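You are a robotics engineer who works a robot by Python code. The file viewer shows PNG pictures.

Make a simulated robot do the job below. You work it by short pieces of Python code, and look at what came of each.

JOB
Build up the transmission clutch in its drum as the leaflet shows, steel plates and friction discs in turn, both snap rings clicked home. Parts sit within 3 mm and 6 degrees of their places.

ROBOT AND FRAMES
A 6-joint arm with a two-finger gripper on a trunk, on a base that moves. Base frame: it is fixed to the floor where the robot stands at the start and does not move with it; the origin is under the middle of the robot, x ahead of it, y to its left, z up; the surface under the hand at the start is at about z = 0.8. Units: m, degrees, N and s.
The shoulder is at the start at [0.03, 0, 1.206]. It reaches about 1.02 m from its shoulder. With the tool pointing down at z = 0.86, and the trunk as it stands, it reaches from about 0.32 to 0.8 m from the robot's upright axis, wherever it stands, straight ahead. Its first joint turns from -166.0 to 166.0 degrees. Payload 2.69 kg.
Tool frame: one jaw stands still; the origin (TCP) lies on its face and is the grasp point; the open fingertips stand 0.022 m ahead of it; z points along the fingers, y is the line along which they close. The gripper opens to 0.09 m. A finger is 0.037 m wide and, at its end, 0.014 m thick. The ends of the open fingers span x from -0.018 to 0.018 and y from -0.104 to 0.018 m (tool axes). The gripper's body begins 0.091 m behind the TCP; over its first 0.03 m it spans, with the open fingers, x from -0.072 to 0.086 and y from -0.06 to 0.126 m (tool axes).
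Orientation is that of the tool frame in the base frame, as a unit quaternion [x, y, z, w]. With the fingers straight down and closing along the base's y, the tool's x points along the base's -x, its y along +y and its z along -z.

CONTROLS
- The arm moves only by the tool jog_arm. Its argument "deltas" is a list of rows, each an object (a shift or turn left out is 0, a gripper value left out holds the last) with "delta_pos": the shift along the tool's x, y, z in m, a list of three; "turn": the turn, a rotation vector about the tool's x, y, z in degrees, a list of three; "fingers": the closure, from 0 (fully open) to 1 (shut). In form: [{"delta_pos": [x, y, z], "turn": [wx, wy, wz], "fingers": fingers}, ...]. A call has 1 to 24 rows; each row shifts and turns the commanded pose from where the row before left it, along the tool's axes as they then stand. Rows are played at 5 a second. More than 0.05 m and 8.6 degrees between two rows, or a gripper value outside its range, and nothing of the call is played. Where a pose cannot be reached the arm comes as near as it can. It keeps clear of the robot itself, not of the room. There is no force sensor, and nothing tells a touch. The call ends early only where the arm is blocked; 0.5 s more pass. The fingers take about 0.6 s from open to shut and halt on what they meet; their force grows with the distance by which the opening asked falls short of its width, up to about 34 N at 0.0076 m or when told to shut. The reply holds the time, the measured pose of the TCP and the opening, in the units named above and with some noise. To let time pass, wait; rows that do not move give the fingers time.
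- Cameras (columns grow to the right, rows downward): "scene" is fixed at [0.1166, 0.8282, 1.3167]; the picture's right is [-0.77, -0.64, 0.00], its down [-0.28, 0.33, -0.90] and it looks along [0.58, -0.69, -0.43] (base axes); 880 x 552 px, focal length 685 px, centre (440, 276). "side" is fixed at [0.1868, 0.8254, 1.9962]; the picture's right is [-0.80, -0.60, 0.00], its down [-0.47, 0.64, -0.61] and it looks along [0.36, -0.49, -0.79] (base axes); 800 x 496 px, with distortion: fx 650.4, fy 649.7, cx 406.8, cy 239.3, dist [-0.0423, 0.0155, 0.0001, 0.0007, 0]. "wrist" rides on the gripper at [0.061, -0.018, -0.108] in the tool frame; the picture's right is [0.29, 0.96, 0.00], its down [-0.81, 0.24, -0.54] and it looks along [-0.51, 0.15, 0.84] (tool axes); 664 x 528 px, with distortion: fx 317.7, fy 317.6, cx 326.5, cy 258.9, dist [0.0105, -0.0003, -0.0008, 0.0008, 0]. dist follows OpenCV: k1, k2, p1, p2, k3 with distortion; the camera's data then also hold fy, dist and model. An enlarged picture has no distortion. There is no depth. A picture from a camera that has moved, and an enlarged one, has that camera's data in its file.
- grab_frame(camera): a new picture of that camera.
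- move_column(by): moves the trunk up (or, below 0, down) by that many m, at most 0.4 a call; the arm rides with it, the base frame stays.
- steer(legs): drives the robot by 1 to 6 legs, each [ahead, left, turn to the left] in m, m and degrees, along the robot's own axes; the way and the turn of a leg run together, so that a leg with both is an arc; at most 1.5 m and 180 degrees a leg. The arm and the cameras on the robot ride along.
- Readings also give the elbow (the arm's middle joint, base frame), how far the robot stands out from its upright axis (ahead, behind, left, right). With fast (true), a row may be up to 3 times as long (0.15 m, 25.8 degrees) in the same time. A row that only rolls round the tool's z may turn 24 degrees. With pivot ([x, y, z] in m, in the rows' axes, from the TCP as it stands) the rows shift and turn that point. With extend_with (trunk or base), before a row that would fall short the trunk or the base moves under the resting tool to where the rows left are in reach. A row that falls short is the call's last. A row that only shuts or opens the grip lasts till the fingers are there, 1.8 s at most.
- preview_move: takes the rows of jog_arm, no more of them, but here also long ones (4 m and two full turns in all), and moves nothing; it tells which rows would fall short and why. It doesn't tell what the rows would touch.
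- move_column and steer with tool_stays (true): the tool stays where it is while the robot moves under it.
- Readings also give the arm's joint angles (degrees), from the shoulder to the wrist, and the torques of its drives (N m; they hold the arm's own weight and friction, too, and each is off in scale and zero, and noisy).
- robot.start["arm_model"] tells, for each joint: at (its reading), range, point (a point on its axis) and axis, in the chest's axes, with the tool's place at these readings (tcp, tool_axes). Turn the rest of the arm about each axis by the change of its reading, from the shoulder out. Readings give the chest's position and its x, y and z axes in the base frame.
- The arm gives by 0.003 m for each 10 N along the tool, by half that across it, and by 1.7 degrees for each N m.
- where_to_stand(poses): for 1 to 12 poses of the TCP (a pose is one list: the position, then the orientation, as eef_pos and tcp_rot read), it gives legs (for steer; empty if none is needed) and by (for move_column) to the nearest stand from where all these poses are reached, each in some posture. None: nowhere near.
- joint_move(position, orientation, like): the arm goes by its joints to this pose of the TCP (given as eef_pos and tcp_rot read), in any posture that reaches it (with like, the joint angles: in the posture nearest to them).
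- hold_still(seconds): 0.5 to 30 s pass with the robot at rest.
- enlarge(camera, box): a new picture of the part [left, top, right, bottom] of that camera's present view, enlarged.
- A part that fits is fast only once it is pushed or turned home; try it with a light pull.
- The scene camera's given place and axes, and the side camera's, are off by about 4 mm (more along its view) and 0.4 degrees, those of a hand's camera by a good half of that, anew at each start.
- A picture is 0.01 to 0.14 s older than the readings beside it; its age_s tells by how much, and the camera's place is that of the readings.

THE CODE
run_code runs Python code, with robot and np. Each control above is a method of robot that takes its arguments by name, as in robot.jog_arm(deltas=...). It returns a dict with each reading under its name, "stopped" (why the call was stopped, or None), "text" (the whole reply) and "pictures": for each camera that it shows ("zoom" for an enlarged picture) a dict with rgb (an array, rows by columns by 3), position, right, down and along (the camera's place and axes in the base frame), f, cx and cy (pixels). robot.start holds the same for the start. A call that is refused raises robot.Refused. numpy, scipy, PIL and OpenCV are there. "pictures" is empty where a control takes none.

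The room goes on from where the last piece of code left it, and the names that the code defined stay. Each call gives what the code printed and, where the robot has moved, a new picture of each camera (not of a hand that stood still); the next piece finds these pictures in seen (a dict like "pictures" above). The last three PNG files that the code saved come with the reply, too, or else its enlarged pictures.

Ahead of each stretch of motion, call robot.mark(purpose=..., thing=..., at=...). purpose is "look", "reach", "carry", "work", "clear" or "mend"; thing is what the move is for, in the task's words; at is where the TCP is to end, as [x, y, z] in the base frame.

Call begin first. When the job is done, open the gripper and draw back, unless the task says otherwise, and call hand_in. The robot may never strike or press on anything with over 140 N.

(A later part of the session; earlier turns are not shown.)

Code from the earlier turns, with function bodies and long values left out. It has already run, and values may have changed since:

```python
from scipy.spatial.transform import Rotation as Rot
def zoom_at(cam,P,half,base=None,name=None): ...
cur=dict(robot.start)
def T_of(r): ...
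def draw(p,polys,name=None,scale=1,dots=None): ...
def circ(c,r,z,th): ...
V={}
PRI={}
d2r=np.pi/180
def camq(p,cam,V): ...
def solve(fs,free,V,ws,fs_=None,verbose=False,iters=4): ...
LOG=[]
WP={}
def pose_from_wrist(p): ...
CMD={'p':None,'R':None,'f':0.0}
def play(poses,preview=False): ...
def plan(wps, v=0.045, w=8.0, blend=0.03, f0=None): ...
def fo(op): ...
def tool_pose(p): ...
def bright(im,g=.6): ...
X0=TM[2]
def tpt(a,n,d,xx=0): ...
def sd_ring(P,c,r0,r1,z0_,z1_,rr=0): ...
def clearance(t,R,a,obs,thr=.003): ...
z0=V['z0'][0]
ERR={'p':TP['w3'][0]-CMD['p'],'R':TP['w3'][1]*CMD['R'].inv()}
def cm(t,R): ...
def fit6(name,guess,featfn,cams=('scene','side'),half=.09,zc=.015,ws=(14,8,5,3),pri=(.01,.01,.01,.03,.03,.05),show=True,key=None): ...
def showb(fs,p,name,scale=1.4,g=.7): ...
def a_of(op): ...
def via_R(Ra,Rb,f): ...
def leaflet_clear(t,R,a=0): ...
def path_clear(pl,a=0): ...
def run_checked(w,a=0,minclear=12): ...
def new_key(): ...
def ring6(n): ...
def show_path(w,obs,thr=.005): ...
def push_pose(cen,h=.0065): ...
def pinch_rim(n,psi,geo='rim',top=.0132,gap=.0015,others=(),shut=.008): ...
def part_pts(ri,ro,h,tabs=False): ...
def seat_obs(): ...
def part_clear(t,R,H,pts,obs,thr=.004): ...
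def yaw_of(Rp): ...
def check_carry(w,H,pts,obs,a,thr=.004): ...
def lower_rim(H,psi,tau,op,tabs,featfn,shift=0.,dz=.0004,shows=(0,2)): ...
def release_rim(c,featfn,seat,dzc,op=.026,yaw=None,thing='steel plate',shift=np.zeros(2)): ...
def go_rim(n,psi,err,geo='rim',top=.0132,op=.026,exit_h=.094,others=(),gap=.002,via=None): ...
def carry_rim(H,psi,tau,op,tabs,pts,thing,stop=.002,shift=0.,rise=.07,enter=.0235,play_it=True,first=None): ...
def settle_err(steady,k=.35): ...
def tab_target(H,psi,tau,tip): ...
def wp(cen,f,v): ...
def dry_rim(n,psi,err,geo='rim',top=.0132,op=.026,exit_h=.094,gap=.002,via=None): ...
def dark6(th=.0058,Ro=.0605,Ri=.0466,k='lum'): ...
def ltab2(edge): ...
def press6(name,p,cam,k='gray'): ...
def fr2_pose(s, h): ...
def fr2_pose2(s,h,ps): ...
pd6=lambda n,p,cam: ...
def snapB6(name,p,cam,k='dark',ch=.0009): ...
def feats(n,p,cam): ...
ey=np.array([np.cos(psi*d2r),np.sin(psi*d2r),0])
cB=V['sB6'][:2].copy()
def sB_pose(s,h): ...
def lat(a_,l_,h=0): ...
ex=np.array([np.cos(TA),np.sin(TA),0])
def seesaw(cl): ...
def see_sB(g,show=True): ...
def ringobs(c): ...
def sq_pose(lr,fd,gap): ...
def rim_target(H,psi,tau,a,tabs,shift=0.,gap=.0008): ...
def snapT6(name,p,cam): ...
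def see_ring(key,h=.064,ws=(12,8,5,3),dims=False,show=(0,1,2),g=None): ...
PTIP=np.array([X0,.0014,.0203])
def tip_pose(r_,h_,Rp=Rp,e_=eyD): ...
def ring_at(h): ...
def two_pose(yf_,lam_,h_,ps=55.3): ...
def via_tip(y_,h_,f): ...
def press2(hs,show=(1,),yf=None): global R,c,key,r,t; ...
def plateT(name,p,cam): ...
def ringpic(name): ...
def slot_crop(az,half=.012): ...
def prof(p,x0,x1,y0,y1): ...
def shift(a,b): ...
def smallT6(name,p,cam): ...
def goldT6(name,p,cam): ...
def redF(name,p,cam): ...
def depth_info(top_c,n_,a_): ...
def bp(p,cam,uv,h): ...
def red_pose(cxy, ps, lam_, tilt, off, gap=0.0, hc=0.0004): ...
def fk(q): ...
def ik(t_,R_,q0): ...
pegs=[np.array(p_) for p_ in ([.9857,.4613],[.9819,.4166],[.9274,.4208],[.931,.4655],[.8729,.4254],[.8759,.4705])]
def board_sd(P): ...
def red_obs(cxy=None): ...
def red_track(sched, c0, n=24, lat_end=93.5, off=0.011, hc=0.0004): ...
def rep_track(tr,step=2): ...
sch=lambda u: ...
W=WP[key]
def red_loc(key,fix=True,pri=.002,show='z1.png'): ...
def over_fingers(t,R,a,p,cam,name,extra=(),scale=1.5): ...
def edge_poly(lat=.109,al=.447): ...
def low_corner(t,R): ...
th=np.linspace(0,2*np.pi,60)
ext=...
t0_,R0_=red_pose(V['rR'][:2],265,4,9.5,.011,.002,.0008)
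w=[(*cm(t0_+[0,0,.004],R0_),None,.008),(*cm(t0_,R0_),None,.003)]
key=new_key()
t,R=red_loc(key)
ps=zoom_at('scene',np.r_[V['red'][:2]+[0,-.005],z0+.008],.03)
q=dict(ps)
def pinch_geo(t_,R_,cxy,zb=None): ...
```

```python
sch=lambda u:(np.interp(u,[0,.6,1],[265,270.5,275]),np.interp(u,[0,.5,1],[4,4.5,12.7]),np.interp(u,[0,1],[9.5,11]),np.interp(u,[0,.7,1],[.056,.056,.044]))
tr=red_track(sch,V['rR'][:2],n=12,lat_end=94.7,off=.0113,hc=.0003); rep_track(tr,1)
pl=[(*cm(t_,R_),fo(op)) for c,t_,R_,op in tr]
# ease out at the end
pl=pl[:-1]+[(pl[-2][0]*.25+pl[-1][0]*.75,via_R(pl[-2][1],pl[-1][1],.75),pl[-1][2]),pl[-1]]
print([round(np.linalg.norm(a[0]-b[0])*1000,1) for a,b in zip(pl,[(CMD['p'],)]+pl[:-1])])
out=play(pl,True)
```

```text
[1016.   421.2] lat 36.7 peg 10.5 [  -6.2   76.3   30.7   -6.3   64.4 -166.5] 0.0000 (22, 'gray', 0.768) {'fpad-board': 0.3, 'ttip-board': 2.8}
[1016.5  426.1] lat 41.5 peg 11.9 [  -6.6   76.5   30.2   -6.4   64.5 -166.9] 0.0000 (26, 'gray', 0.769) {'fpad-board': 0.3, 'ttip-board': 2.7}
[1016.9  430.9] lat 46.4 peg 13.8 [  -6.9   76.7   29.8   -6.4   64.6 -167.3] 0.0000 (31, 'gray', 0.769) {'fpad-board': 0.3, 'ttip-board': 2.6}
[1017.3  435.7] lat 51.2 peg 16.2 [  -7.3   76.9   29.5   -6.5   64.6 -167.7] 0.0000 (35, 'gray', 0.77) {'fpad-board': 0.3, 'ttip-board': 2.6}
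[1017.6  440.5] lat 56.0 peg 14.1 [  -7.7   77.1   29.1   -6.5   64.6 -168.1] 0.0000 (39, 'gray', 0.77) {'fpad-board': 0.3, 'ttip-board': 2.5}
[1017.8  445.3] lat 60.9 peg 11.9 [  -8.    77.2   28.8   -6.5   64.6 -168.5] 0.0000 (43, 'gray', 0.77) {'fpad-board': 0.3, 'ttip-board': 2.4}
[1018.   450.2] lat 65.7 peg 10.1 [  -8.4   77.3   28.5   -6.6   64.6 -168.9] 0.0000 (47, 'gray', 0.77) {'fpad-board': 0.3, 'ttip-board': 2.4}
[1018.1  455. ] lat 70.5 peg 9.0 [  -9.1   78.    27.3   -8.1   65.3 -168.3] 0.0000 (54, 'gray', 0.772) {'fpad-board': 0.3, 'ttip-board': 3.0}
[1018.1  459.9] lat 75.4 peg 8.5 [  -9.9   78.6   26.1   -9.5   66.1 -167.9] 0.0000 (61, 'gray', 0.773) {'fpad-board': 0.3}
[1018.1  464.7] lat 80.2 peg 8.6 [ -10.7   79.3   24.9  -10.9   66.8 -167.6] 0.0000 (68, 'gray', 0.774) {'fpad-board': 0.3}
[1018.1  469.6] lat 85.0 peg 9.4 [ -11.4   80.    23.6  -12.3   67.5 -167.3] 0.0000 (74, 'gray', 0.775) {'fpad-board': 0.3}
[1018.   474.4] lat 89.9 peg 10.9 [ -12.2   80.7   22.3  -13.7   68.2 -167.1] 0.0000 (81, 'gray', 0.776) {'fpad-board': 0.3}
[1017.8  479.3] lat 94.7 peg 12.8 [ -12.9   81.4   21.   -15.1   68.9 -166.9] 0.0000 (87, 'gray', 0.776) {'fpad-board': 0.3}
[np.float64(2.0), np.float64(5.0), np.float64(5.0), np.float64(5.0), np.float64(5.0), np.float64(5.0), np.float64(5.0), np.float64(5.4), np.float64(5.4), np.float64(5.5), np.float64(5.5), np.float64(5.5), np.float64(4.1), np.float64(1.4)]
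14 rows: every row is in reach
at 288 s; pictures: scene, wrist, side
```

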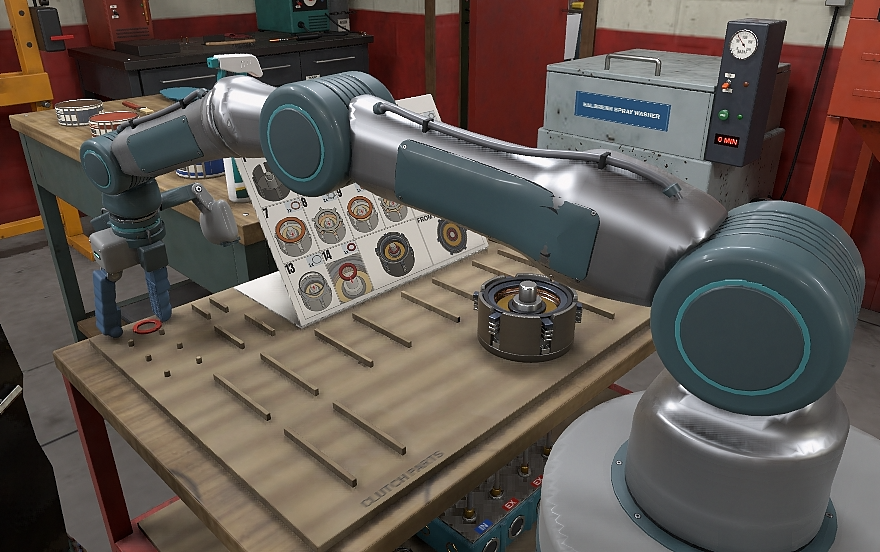

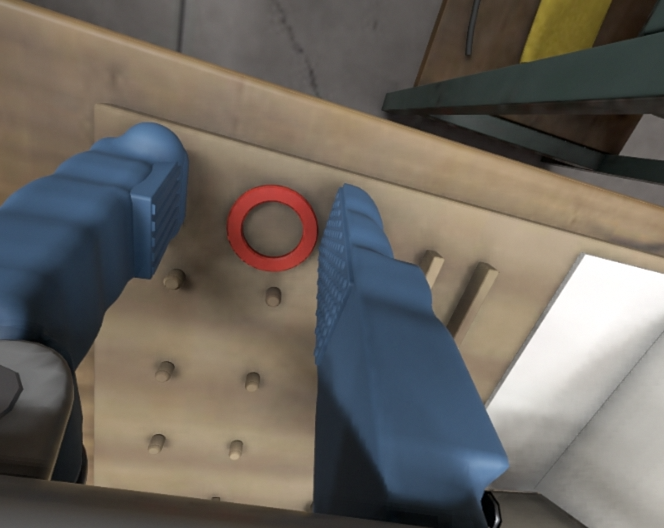

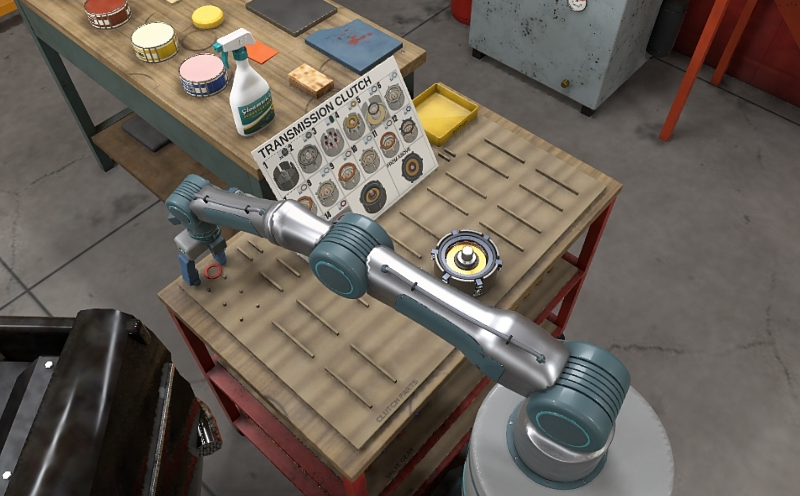

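```python
pl=[(p_,R_,(fo(.044) if i>=11 else None)) for i,(p_,R_,_) in enumerate(pl)]
robot.mark(purpose='work',thing='red ring',at=[float(v) for v in tr[-1][1]])
r=play(pl); print('short' in r['text'])
key=new_key(); t,R=tool_pose(WP[key]['full']); print('reading minus cmd',(t-CMD['p'])*1000,'low corner',low_corner(t,R)*1000)
c,fs,pics=fit6('rR',np.r_[tr[-1][0],z0,0,0,0],redF,cams=('scene','side'),half=.035,zc=0,show=False,ws=(24,14,8,5,3),pri=(.01,.01,.0002,.005,.005,.001))
print('lat',(c[:2]-cB)@ey[:2]*1000,'vs plan',(c[:2]-tr[-1][0])*1000)
t,R=red_loc(key); print('minus cmd',(t-CMD['p'])*1000,'rot',(R*CMD['R'].inv()).as_rotvec()/d2r,'low corner',low_corner(t,R)*1000); print(pinch_geo(t,R,c[:2]))
ext=[(edge_poly(),'lime'),(circ(V['rR'],.0193,z0+.0036,th),'white')]+[(circ(p_,.0025,z0+.0085,th),'white') for p_ in pegs]
over_fingers(t,R,a_of(cur['opening']),pics[0],'scene','z2.png',ext); over_fingers(t,R,a_of(cur['opening']),WP[key]['full'],'wrist','z3.png',ext,2)
```

```text
t=291.9 stop None [1.0274, 0.4655, 0.8394] [0.988, 0.036, 0.102, 0.105] open 0.0439 base [0.1838, 0.3449, -0.1] chest [0.1922, 0.3441, 1.0856]
   err mm [-1.1 -2.8 -0.4] deg [0.02 0.09 0.03] q [-12.8, 77.0, 0.0, 29.3, -15.5, 64.7, -165.9] tau [2.06, -37.46, -0.12, -9.47, -0.42, -0.15, -0.13]
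False
reading minus cmd [-1.9946 -2.6958 -0.3727] low corner 2.2921221198988206
rR pos [1.0225 0.4784 0.8145] h 0.0 tilt/yaw [ 0. -0. -0.] sig [1.2  0.34 0.2 ] [('ro', 10, 0.5), ('ro', 23, 1.4)]
lat 94.22954912689094 vs plan [ 4.6756 -0.8564]
numpy/_core/fromnumeric.py:3860: RuntimeWarning: Mean of empty slice.
  return _methods._mean(a, axis=axis, dtype=dtype,
numpy/_core/_methods.py:144: RuntimeWarning: invalid value encountered in scalar divide
  ret = ret.dtype.type(ret / rcount)
corr [0. 0. 0.] sig [2. 2. 2.] [('ro', 0, nan, nan), ('ri', 0, nan, nan)]
minus cmd [-1.9946 -2.6958 -0.3727] rot [-0.0579  0.019  -0.032 ] low corner 2.2921221198988206
{'op': 0.0362, 'thumb_h': np.float64(5.12), 'thumb_x': np.float64(-8.6), 'pad_gap': np.float64(-0.85), 'pad_x': np.float64(-7.8), 'overlap': np.float64(-0.87)}
at 292 s; pictures: scene, wrist, side, z1.png, z2.png, z3.png
```

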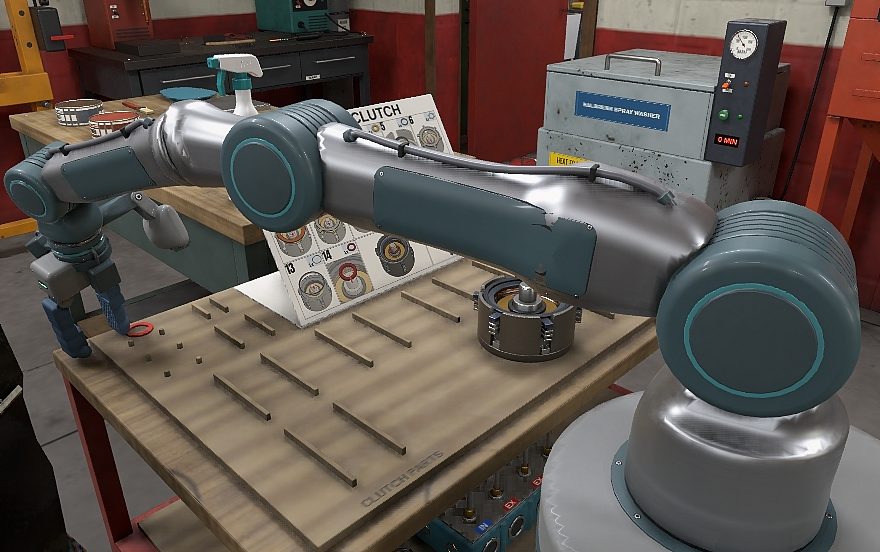

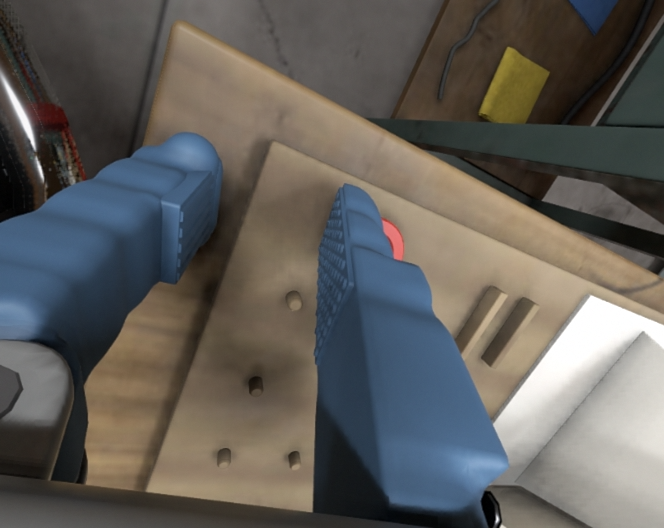

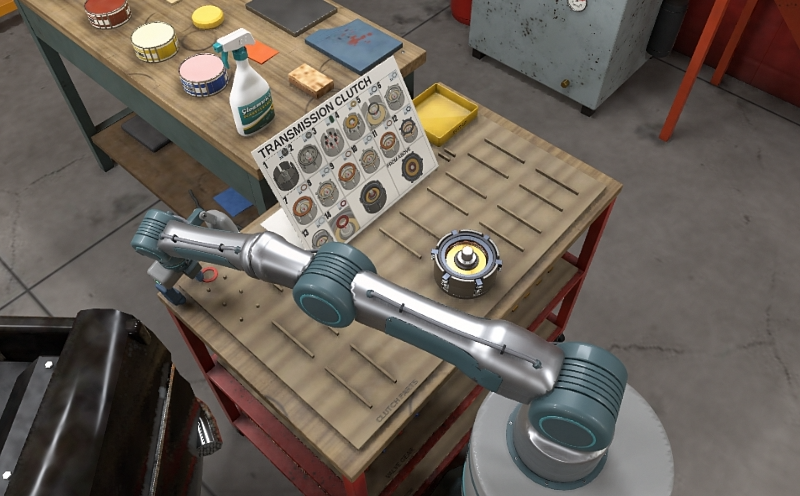

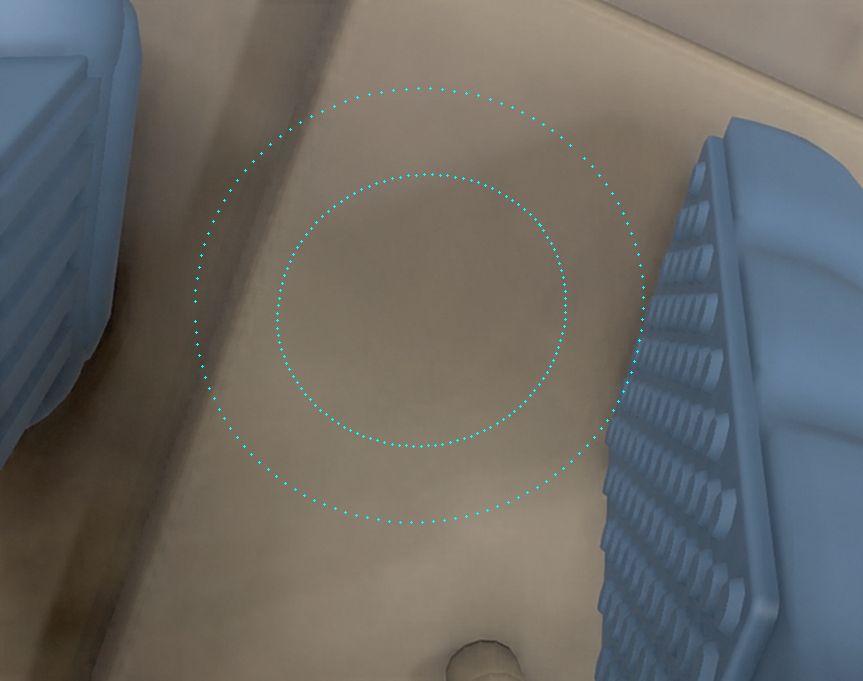

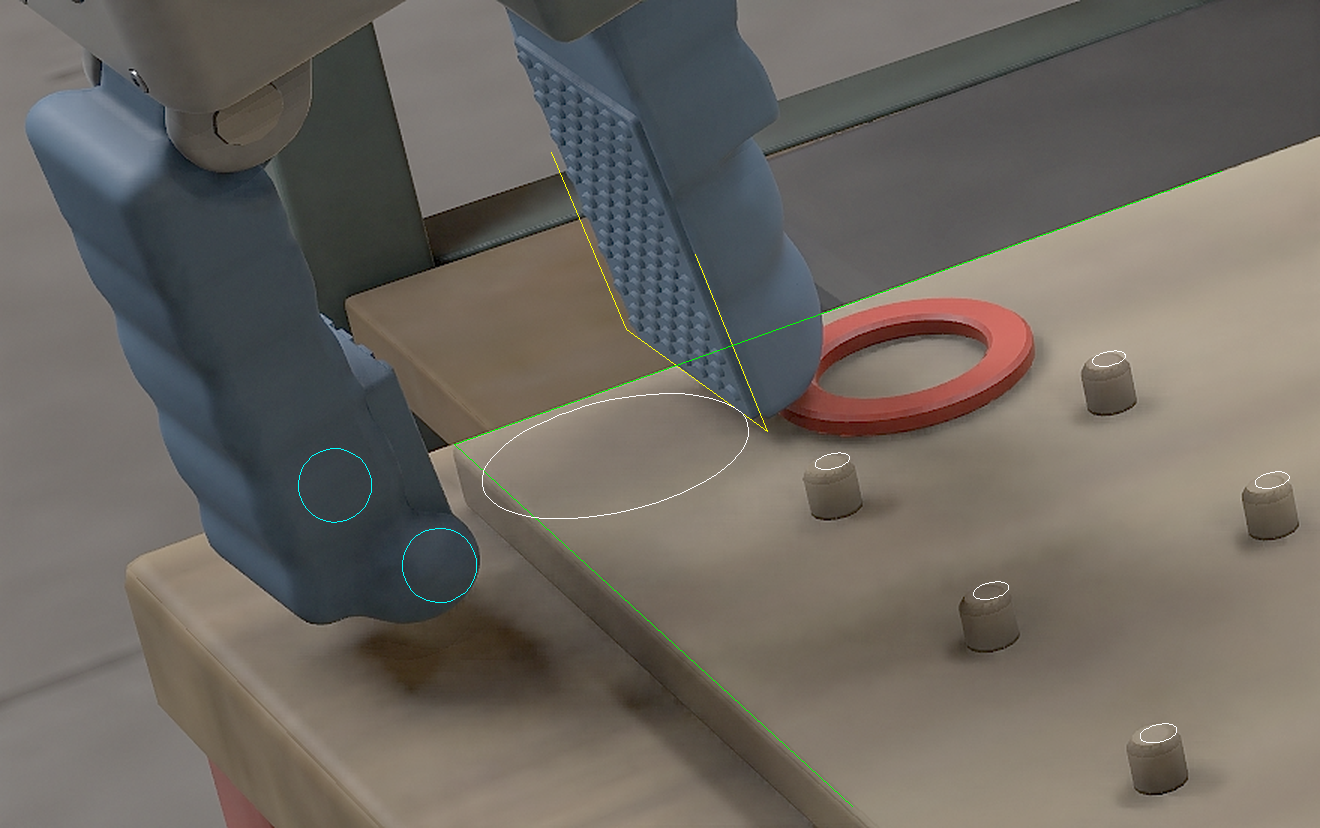

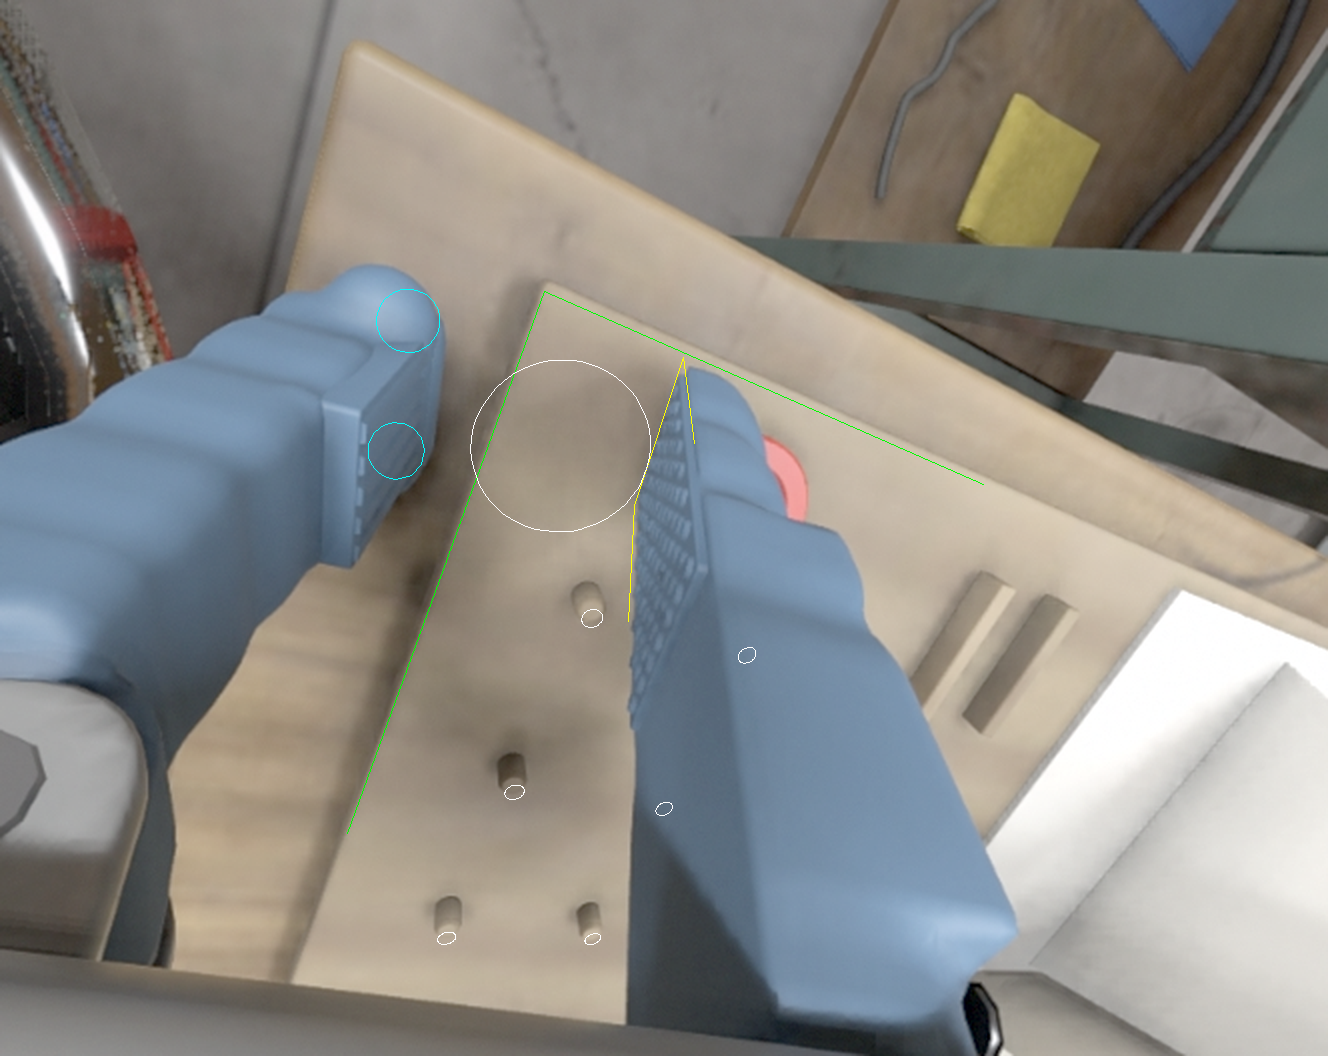

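```python
c,fs,pics=fit6('rR',np.r_[1.0168,.433,z0,0,0,0],redF,cams=('scene','side'),half=.035,zc=0,show=False,ws=(24,14,8,5,3),pri=(.01,.01,.0002,.005,.005,.001))
print('lat',(c[:2]-cB)@ey[:2]*1000,'along',(c[:2]-cB)@ex[:2]*1000); V['red'][:2]=c[:2]
showb(fs,pics[0],'z1.png',1.3); showb(fs,pics[1],'z2.png',1.3)
print(clearance(t,R,a_of(.044),red_obs(c[:2]),.005))
for l in LOG[-4:]: print(l['clock'],l['eef_pos'],l['joint torques'],l['chest position'])
```

```text
rR pos [1.0173 0.4337 0.8145] h 0.0 tilt/yaw [-0.05 -0.05 -0.  ] sig [0.19 0.11 0.13] [('ro', 98, 0.0), ('ri', 119, 0.0), ('ro', 95, 0.0), ('ri', 101, 0.0)]
lat 49.21697567320462 along 416.8860121344326
{'fpad-board': 2.3, 'fpad-red': 0.0}
281.0 [0.5812, 0.1479, 0.9635] [2.17, -17.17, -0.38, -7.03, 0.03, 0.11, -0.13] [0.1887, 0.3418, 1.0861]
287.0 [1.0212, 0.3989, 0.8547] [1.82, -37.03, -0.06, -9.73, -0.2, -0.25, -0.14] [0.1922, 0.3436, 1.0855]
288.0 [1.0231, 0.4003, 0.8376] [1.69, -37.77, -0.08, -9.35, -0.31, -0.31, -0.08] [0.1924, 0.3437, 1.0855]
291.9 [1.0274, 0.4655, 0.8394] [2.06, -37.46, -0.12, -9.47, -0.42, -0.15, -0.13] [0.1922, 0.3441, 1.0856]
at 292 s; pictures: z1.png, z2.png
```

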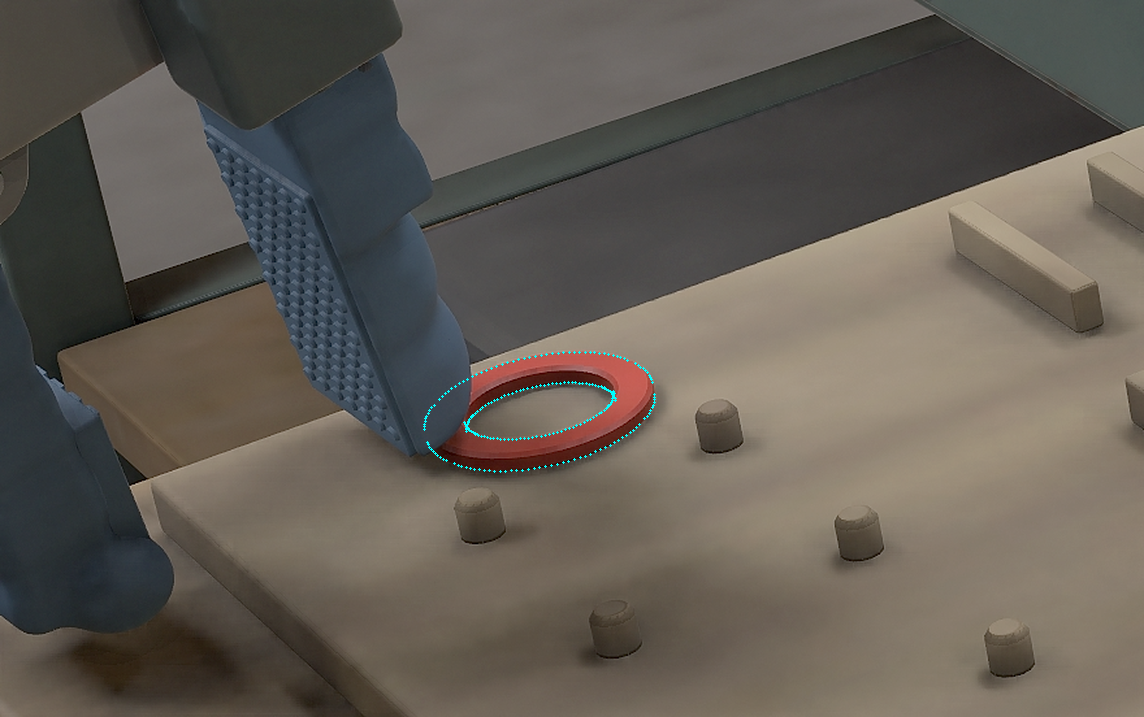

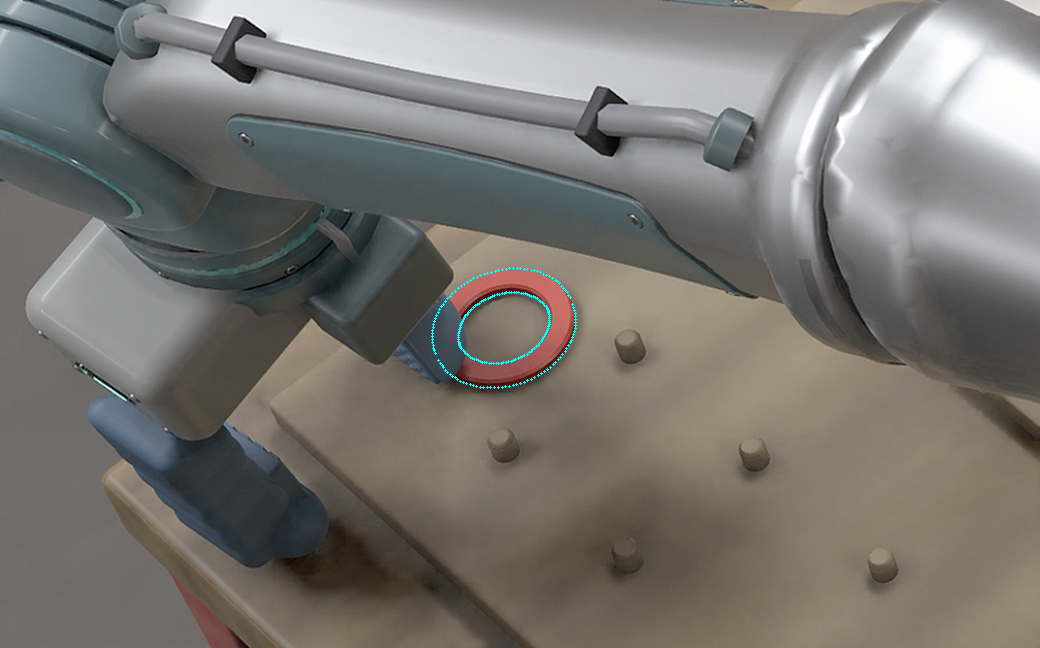

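```python
ERR['p']=np.array([-.0018,-.0015,-.0006]); ERR['R']=Rot.from_rotvec(np.array([0,.1,-.15])*d2r)
cR=V['rR'][:2].copy()
sch=lambda u:(np.interp(u,[0,.4,1],[268,270.7,276]),np.interp(u,[0,.37,1],[4,4.5,12.7]),np.interp(u,[0,1],[8,10]),np.interp(u,[0,.7,1],[.056,.056,.044]))
tr=red_track(sch,cR,n=10,lat_end=94.7,off=.0125,hc=-.0006); rep_track(tr,1)
t0_,R0_=red_pose(cR,268,4,8,.0125,.0035,-.0003)
pc,Rc=CMD['p']+ERR['p'],ERR['R']*CMD['R']
w=[(*cm(pc+[0,0,.007],via_R(Rc,R0_,.15)),fo(.056),.006),(*cm(pc*.5+t0_*.5+[0,0,.0085],via_R(Rc,R0_,.7)),None,.015),(*cm(t0_+[0,0,.0065],R0_),None,.012),(*cm(t0_,R0_),None,.003)]
show_path(w,red_obs(cR),.005); pl=plan(w); print(path_clear(pl,10))
out=play(pl+[(*cm(t_,R_),None) for c,t_,R_,op in tr],True)
```

```text
[1017.3  433.7] lat 49.2 peg 15.3 [  -6.9   83.5   15.9   -5.4   73.4 -169.8] 0.0000 (32, 'gray', 0.779) {'fpad-board': -0.6, 'ttip-board': 1.8}
[1017.5  438.2] lat 53.8 peg 15.3 [  -7.2   83.4   16.1   -5.5   73.1 -170. ] 0.0000 (36, 'gray', 0.779) {'fpad-board': -0.6, 'ttip-board': 1.7}
[1017.7  442.8] lat 58.3 peg 12.9 [  -7.6   83.3   16.4   -5.7   72.7 -170.3] 0.0000 (40, 'gray', 0.778) {'fpad-board': -0.6, 'ttip-board': 1.5}
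[1017.8  447.3] lat 62.9 peg 11.0 [  -8.    83.1   16.8   -5.8   72.3 -170.5] 0.0000 (44, 'gray', 0.778) {'fpad-board': -0.6, 'ttip-board': 1.4}
[1017.8  451.9] lat 67.4 peg 9.5 [  -8.4   83.2   16.6   -6.3   72.2 -170.5] 0.0000 (49, 'gray', 0.778) {'fpad-board': -0.6, 'ttip-board': 1.4}
[1017.8  456.5] lat 72.0 peg 8.5 [  -9.2   84.5   14.1   -7.6   73.4 -170.4] 0.0000 (56, 'gray', 0.779) {'fpad-board': -0.6, 'ttip-board': 3.2}
[1017.8  461. ] lat 76.5 peg 8.1 [  -9.9   85.7   11.6   -8.9   74.6 -170.4] 0.0011 (62, 'gray', 0.779) {'fpad-board': -0.6}
[1017.7  465.6] lat 81.1 peg 8.3 [ -10.6   85.8   11.6  -10.3   74.5 -170.1] 0.0026 (69, 'gray', 0.78) {'fpad-board': -0.6}
[1017.5  470.2] lat 85.6 peg 9.0 [ -11.3   85.9   11.6  -11.6   74.3 -169.9] 0.0040 (76, 'gray', 0.78) {'fpad-board': -0.6}
[1017.3  474.8] lat 90.2 peg 10.4 [ -12.1   86.    11.6  -13.    74.2 -169.6] 0.0050 (82, 'gray', 0.78) {'fpad-board': -0.6}
[1017.1  479.3] lat 94.7 peg 12.2 [ -12.8   86.1   11.6  -14.3   74.1 -169.3] 0.0058 (88, 'gray', 0.78) {'fpad-board': -0.6}
   9.9 53.6 {'fpad-board': 4.7, 'fpad-red': 2.4}
   11.4 56.0 {'fpad-red': 4.0}
   9.8 56.0 {'fpad-red': 3.2}
   7.3 56.0 {'fpad-board': 3.8, 'fpad-red': 3.6}
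   4.5 56.0 {'fpad-board': 1.0, 'fpad-red': 3.4, 'ttip-board': 3.4, 'tcap-board': 4.0}
   3.2 56.0 {'fpad-board': -0.3, 'fpad-red': 3.3, 'ttip-board': 2.1, 'tcap-board': 2.7}
[10, 14, 14, 13, 11, 10, 7, 4, 3]
((28, 'gray'), 0.778)
20 rows: every row is in reach
at 292 s; pictures: scene, wrist, side
```

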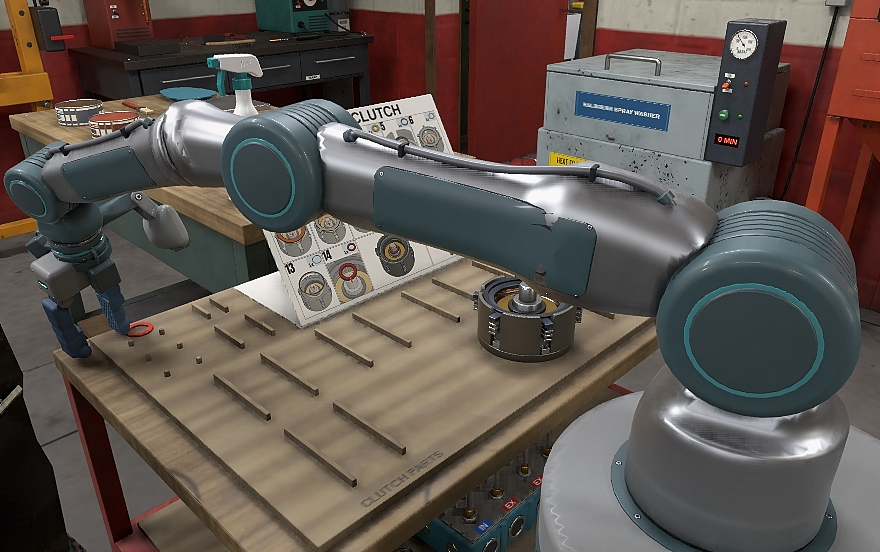

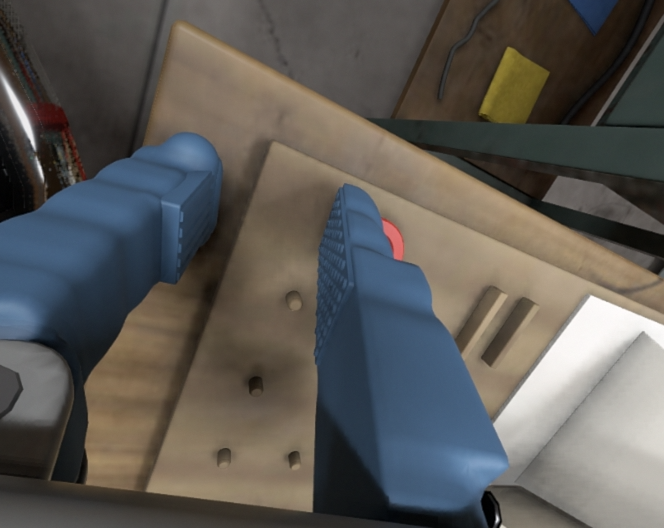

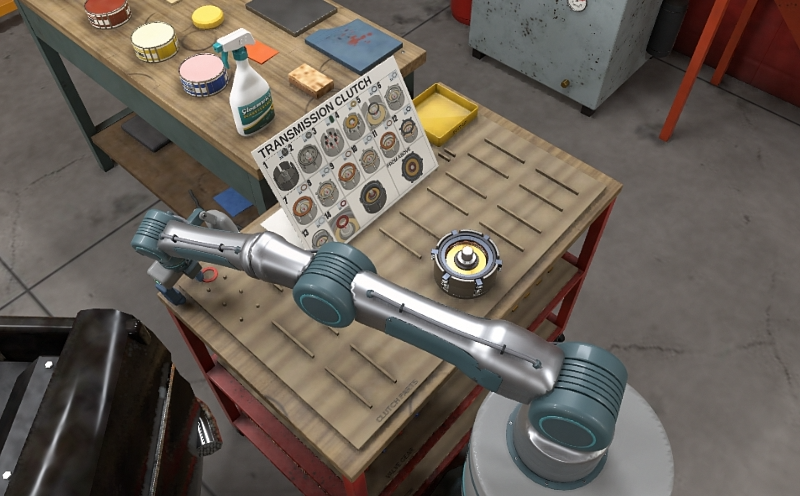

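```python
t0_,R0_=red_pose(cR,267.3,4,8.2,.0125,.0035,-.0003)
w=[(*cm(pc+[0,0,.007],via_R(Rc,R0_,.15)),fo(.056),.006),(*cm(pc*.5+t0_*.5+[0,0,.0085],via_R(Rc,R0_,.7)),None,.015),(*cm(t0_+[0,0,.007],R0_),None,.010),(*cm(t0_,R0_),None,.0025)]
robot.mark(purpose='mend',thing='red ring',at=[float(v) for v in t0_])
r=run_checked(w,a_of(.056))
key=new_key()
c,fs,pics=fit6('rR',np.r_[cR,z0,0,0,0],redF,cams=('scene','side'),half=.03,zc=0,show=False,ws=(14,8,5,3),pri=(.01,.01,.0002,.005,.005,.001)); print('moved',(c[:2]-cR)*1000)
t,R=red_loc(key); print('minus cmd',(t-CMD['p'])*1000,'rot',(R*CMD['R'].inv()).as_rotvec()/d2r,'low corner',low_corner(t,R)*1000,'by reading',low_corner(*T_of(cur))*1000,'cmd',low_corner(CMD['p'],CMD['R'])*1000); print(pinch_geo(t,R,c[:2]))
ext=[(edge_poly(),'lime'),(circ(V['rR'],.0193,z0+.0036,th),'white')]
over_fingers(t,R,a_of(cur['opening']),pics[0],'scene','z2.png',ext)
```

```text
leaflet ((29, 'gray'), 0.777)
10 rows: every row is in reach
t=294.7 stop None [1.0242, 0.4123, 0.8352] [0.996, -0.026, 0.07, 0.038] open 0.0555 base [0.1838, 0.3448, -0.1] chest [0.1923, 0.3437, 1.0855]
   err mm [-2.9 -1.8 -2.1] deg [-0.17  0.17 -0.17] q [-6.6, 77.6, 0.0, 27.5, -5.8, 67.4, -168.5] tau [1.91, -37.67, -0.12, -9.46, -0.23, -0.17, -0.13]
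rR pos [1.0173 0.4337 0.8146] h 0.1 tilt/yaw [-0.02 -0.03 -0.  ] sig [0.18 0.11 0.13] [('ro', 120, 0.2), ('ri', 120, 0.2), ('ro', 120, 0.2), ('ri', 120, 0.2)]
moved [-0.0498  0.0145]
corr [-0.72  1.08  1.33] sig [0.2  0.2  0.23] [('ro', 120, 0.25, 0.21), ('ri', 120, 0.51, 0.41)]
minus cmd [-2.7409 -1.5951 -1.0865] rot [-0.1     0.1591 -0.3613] low corner -0.76749532944409 by reading -1.758524730727462 cmd 0.2741481222062747
{'op': 0.0403, 'thumb_h': np.float64(7.04), 'thumb_x': np.float64(-13.5), 'pad_gap': np.float64(3.41), 'pad_x': np.float64(-10.9), 'overlap': np.float64(3.69)}
at 295 s; pictures: scene, wrist, side, z1.png, z2.png
```

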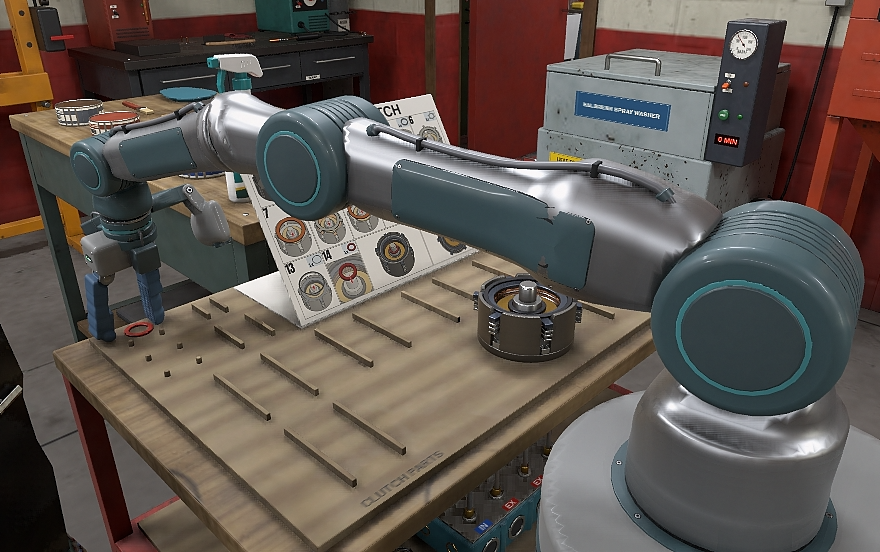

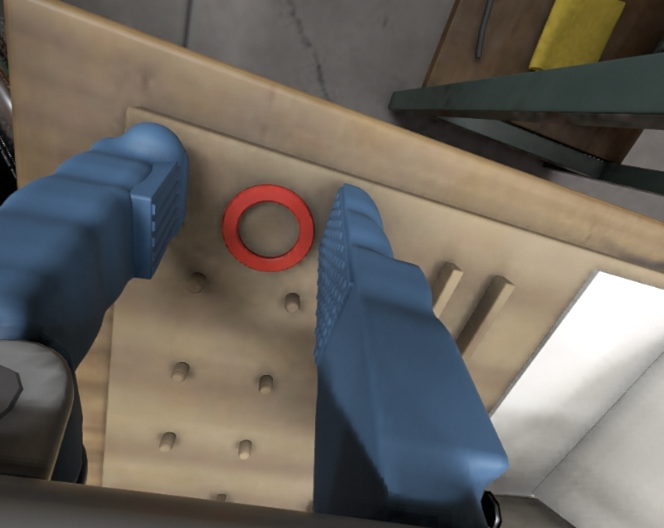

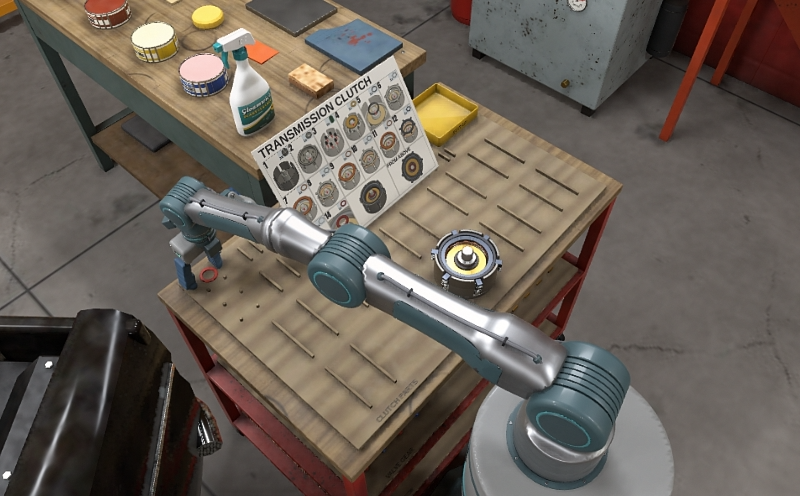

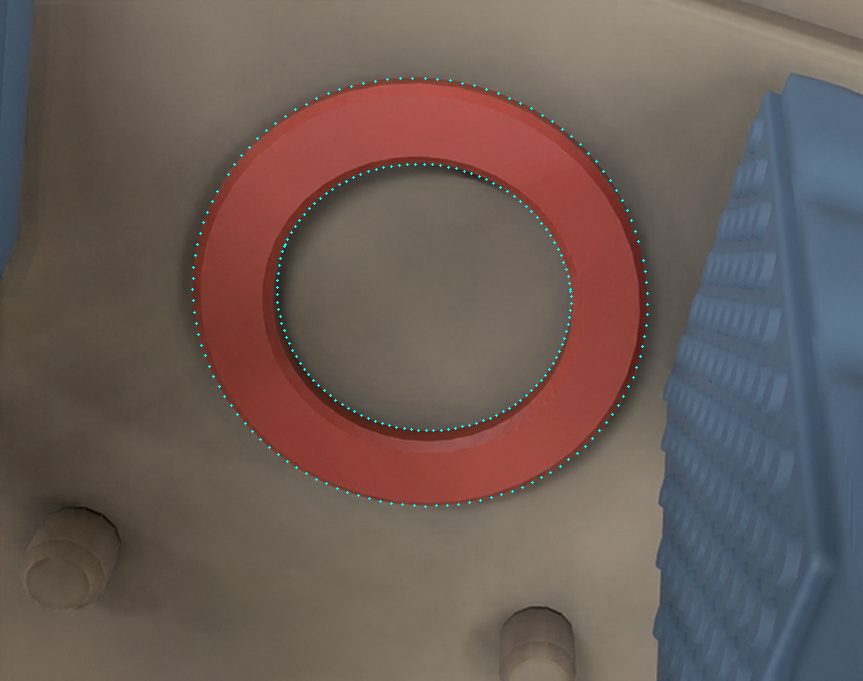

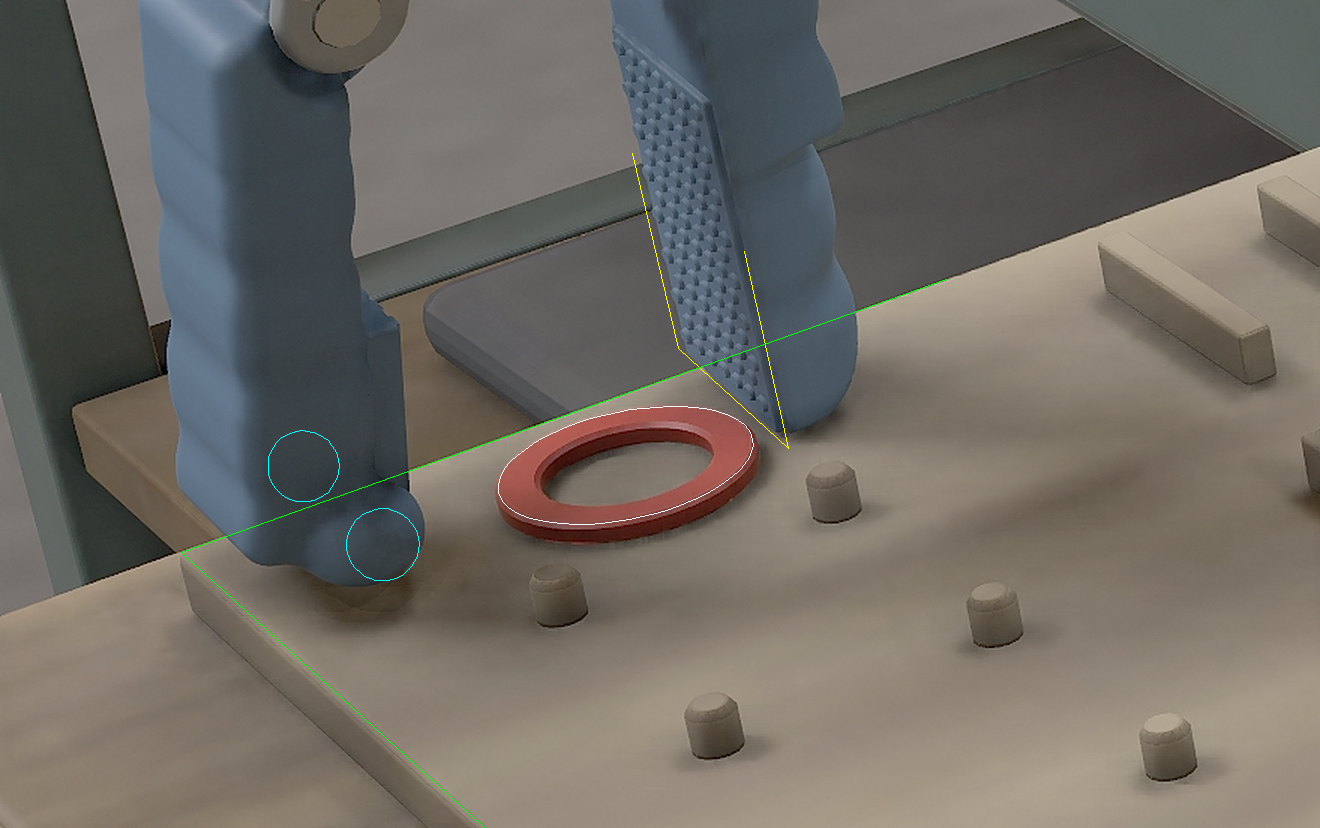

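```python
def avg_read(n=8):
    T=[pose_from_wrist(robot.grab_frame(camera='wrist')['pictures']['wrist']) for _ in range(n)]
    P=np.array([a for a,b in T]); return P.mean(0),Rot.concatenate([b for a,b in T]).mean(),P.std(0)
ta,Ra,sd_=avg_read(); print('avg reading minus cmd',(ta-CMD['p'])*1000,'sd',sd_*1000,'low',low_corner(ta,Ra)*1000)
ERR['p']=np.array([-.0023,-.0026,-.0004]); ERR['R']=Rot.from_rotvec(np.array([-.05,.1,-.2])*d2r)
sch=lambda u:(np.interp(u,[0,.4,1],[267.3,270,275.5]),np.interp(u,[0,.37,1],[4,4.5,12.7]),np.interp(u,[0,1],[8.2,10]),np.interp(u,[0,.7,1],[.056,.056,.044]))
tr=red_track(sch,cR,n=10,lat_end=94.7,off=.0125,hc=-.0009)
pl=[(*cm(tr[0][1]-np.r_[ey[:2],0]*.0025,tr[0][2]),None)]+[(*cm(t_,R_),None) for c,t_,R_,op in tr[:5]]
print([((a[0]-b[0])*1000).round(1) for a,b in zip(pl,[(CMD['p'],)]+pl[:-1])])
robot.mark(purpose='work',thing='red ring',at=[float(v) for v in tr[-1][1]])
out=play(pl,True)
if 'every row' in out:
    r=play(pl); key=new_key()
    def find_red(guess,cams=('scene','side')):
        return fit6('rR',np.r_[guess[:2],z0,0,0,0],redF,cams=cams,half=.03,zc=0,show=False,ws=(30,16,8,5,3),pri=(.01,.01,.0002,.005,.005,.001))
    c,fs,pics=find_red(tr[4][0]); print('vs plan',(c[:2]-tr[4][0])*1000,'lat',(c[:2]-cB)@ey[:2]*1000)
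    t,R=red_loc(key); print('minus cmd',(t-CMD['p'])*1000,'rot',(R*CMD['R'].inv()).as_rotvec()/d2r,'low corner',low_corner(t,R)*1000,'by reading',low_corner(*avg_read()[:2])*1000,'cmd',low_corner(CMD['p'],CMD['R'])*1000); print(pinch_geo(t,R,c[:2]))
    ext=[(edge_poly(),'lime'),(circ(V['rR'],.0193,z0+.0036,th),'white')]
    over_fingers(t,R,a_of(cur['opening']),pics[0],'scene','z2.png',ext)
```

```text
avg reading minus cmd [-1.0751 -1.8689 -0.2897] sd [0. 0. 0.] low 0.028490032685790645
[array([ 0.5,  2.1, -0.8]), array([0.2, 2.5, 0. ]), array([0.4, 4.7, 0. ]), array([0.4, 4.7, 0. ]), array([0.3, 4.7, 0. ]), array([0.3, 4.8, 0. ])]
6 rows: every row is in reach
t=296.3 stop None [1.0266, 0.4347, 0.8361] [0.996, -0.004, 0.077, 0.046] open 0.0555 base [0.1838, 0.3448, -0.1] chest [0.1919, 0.3438, 1.0856]
   err mm [-2.5 -2.9 -0.5] deg [-0.44  0.18 -0.31] q [-8.5, 78.1, 0.0, 26.7, -7.1, 67.2, -168.9] tau [0.81, -34.88, -0.05, -8.56, 0.23, -0.23, -0.04]
rR pos [1.0169 0.4512 0.8146] h 0.1 tilt/yaw [-0.   -0.01  0.  ] sig [0.19 0.11 0.13] [('ro', 114, 0.3), ('ri', 118, 0.3), ('ro', 120, 0.2), ('ri', 120, 0.3)]
vs plan [-1.1718 -0.6717] lat 66.64468472829334
corr [-0.81  1.06  0.19] sig [0.2  0.2  0.24] [('ro', 112, 0.26, 0.17), ('ri', 120, 0.49, 0.29)]
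minus cmd [-3.8479 -3.3729 -0.4338] rot [-0.5006  0.0288 -0.2703] low corner -0.9262868685124825 by reading -1.1019156979712452 cmd -0.5279025104139023
{'op': 0.0374, 'thumb_h': np.float64(6.25), 'thumb_x': np.float64(-13.4), 'pad_gap': np.float64(-0.07), 'pad_x': np.float64(-11.3), 'overlap': np.float64(3.57)}
at 296 s; pictures: scene, wrist, side, z1.png, z2.png
```

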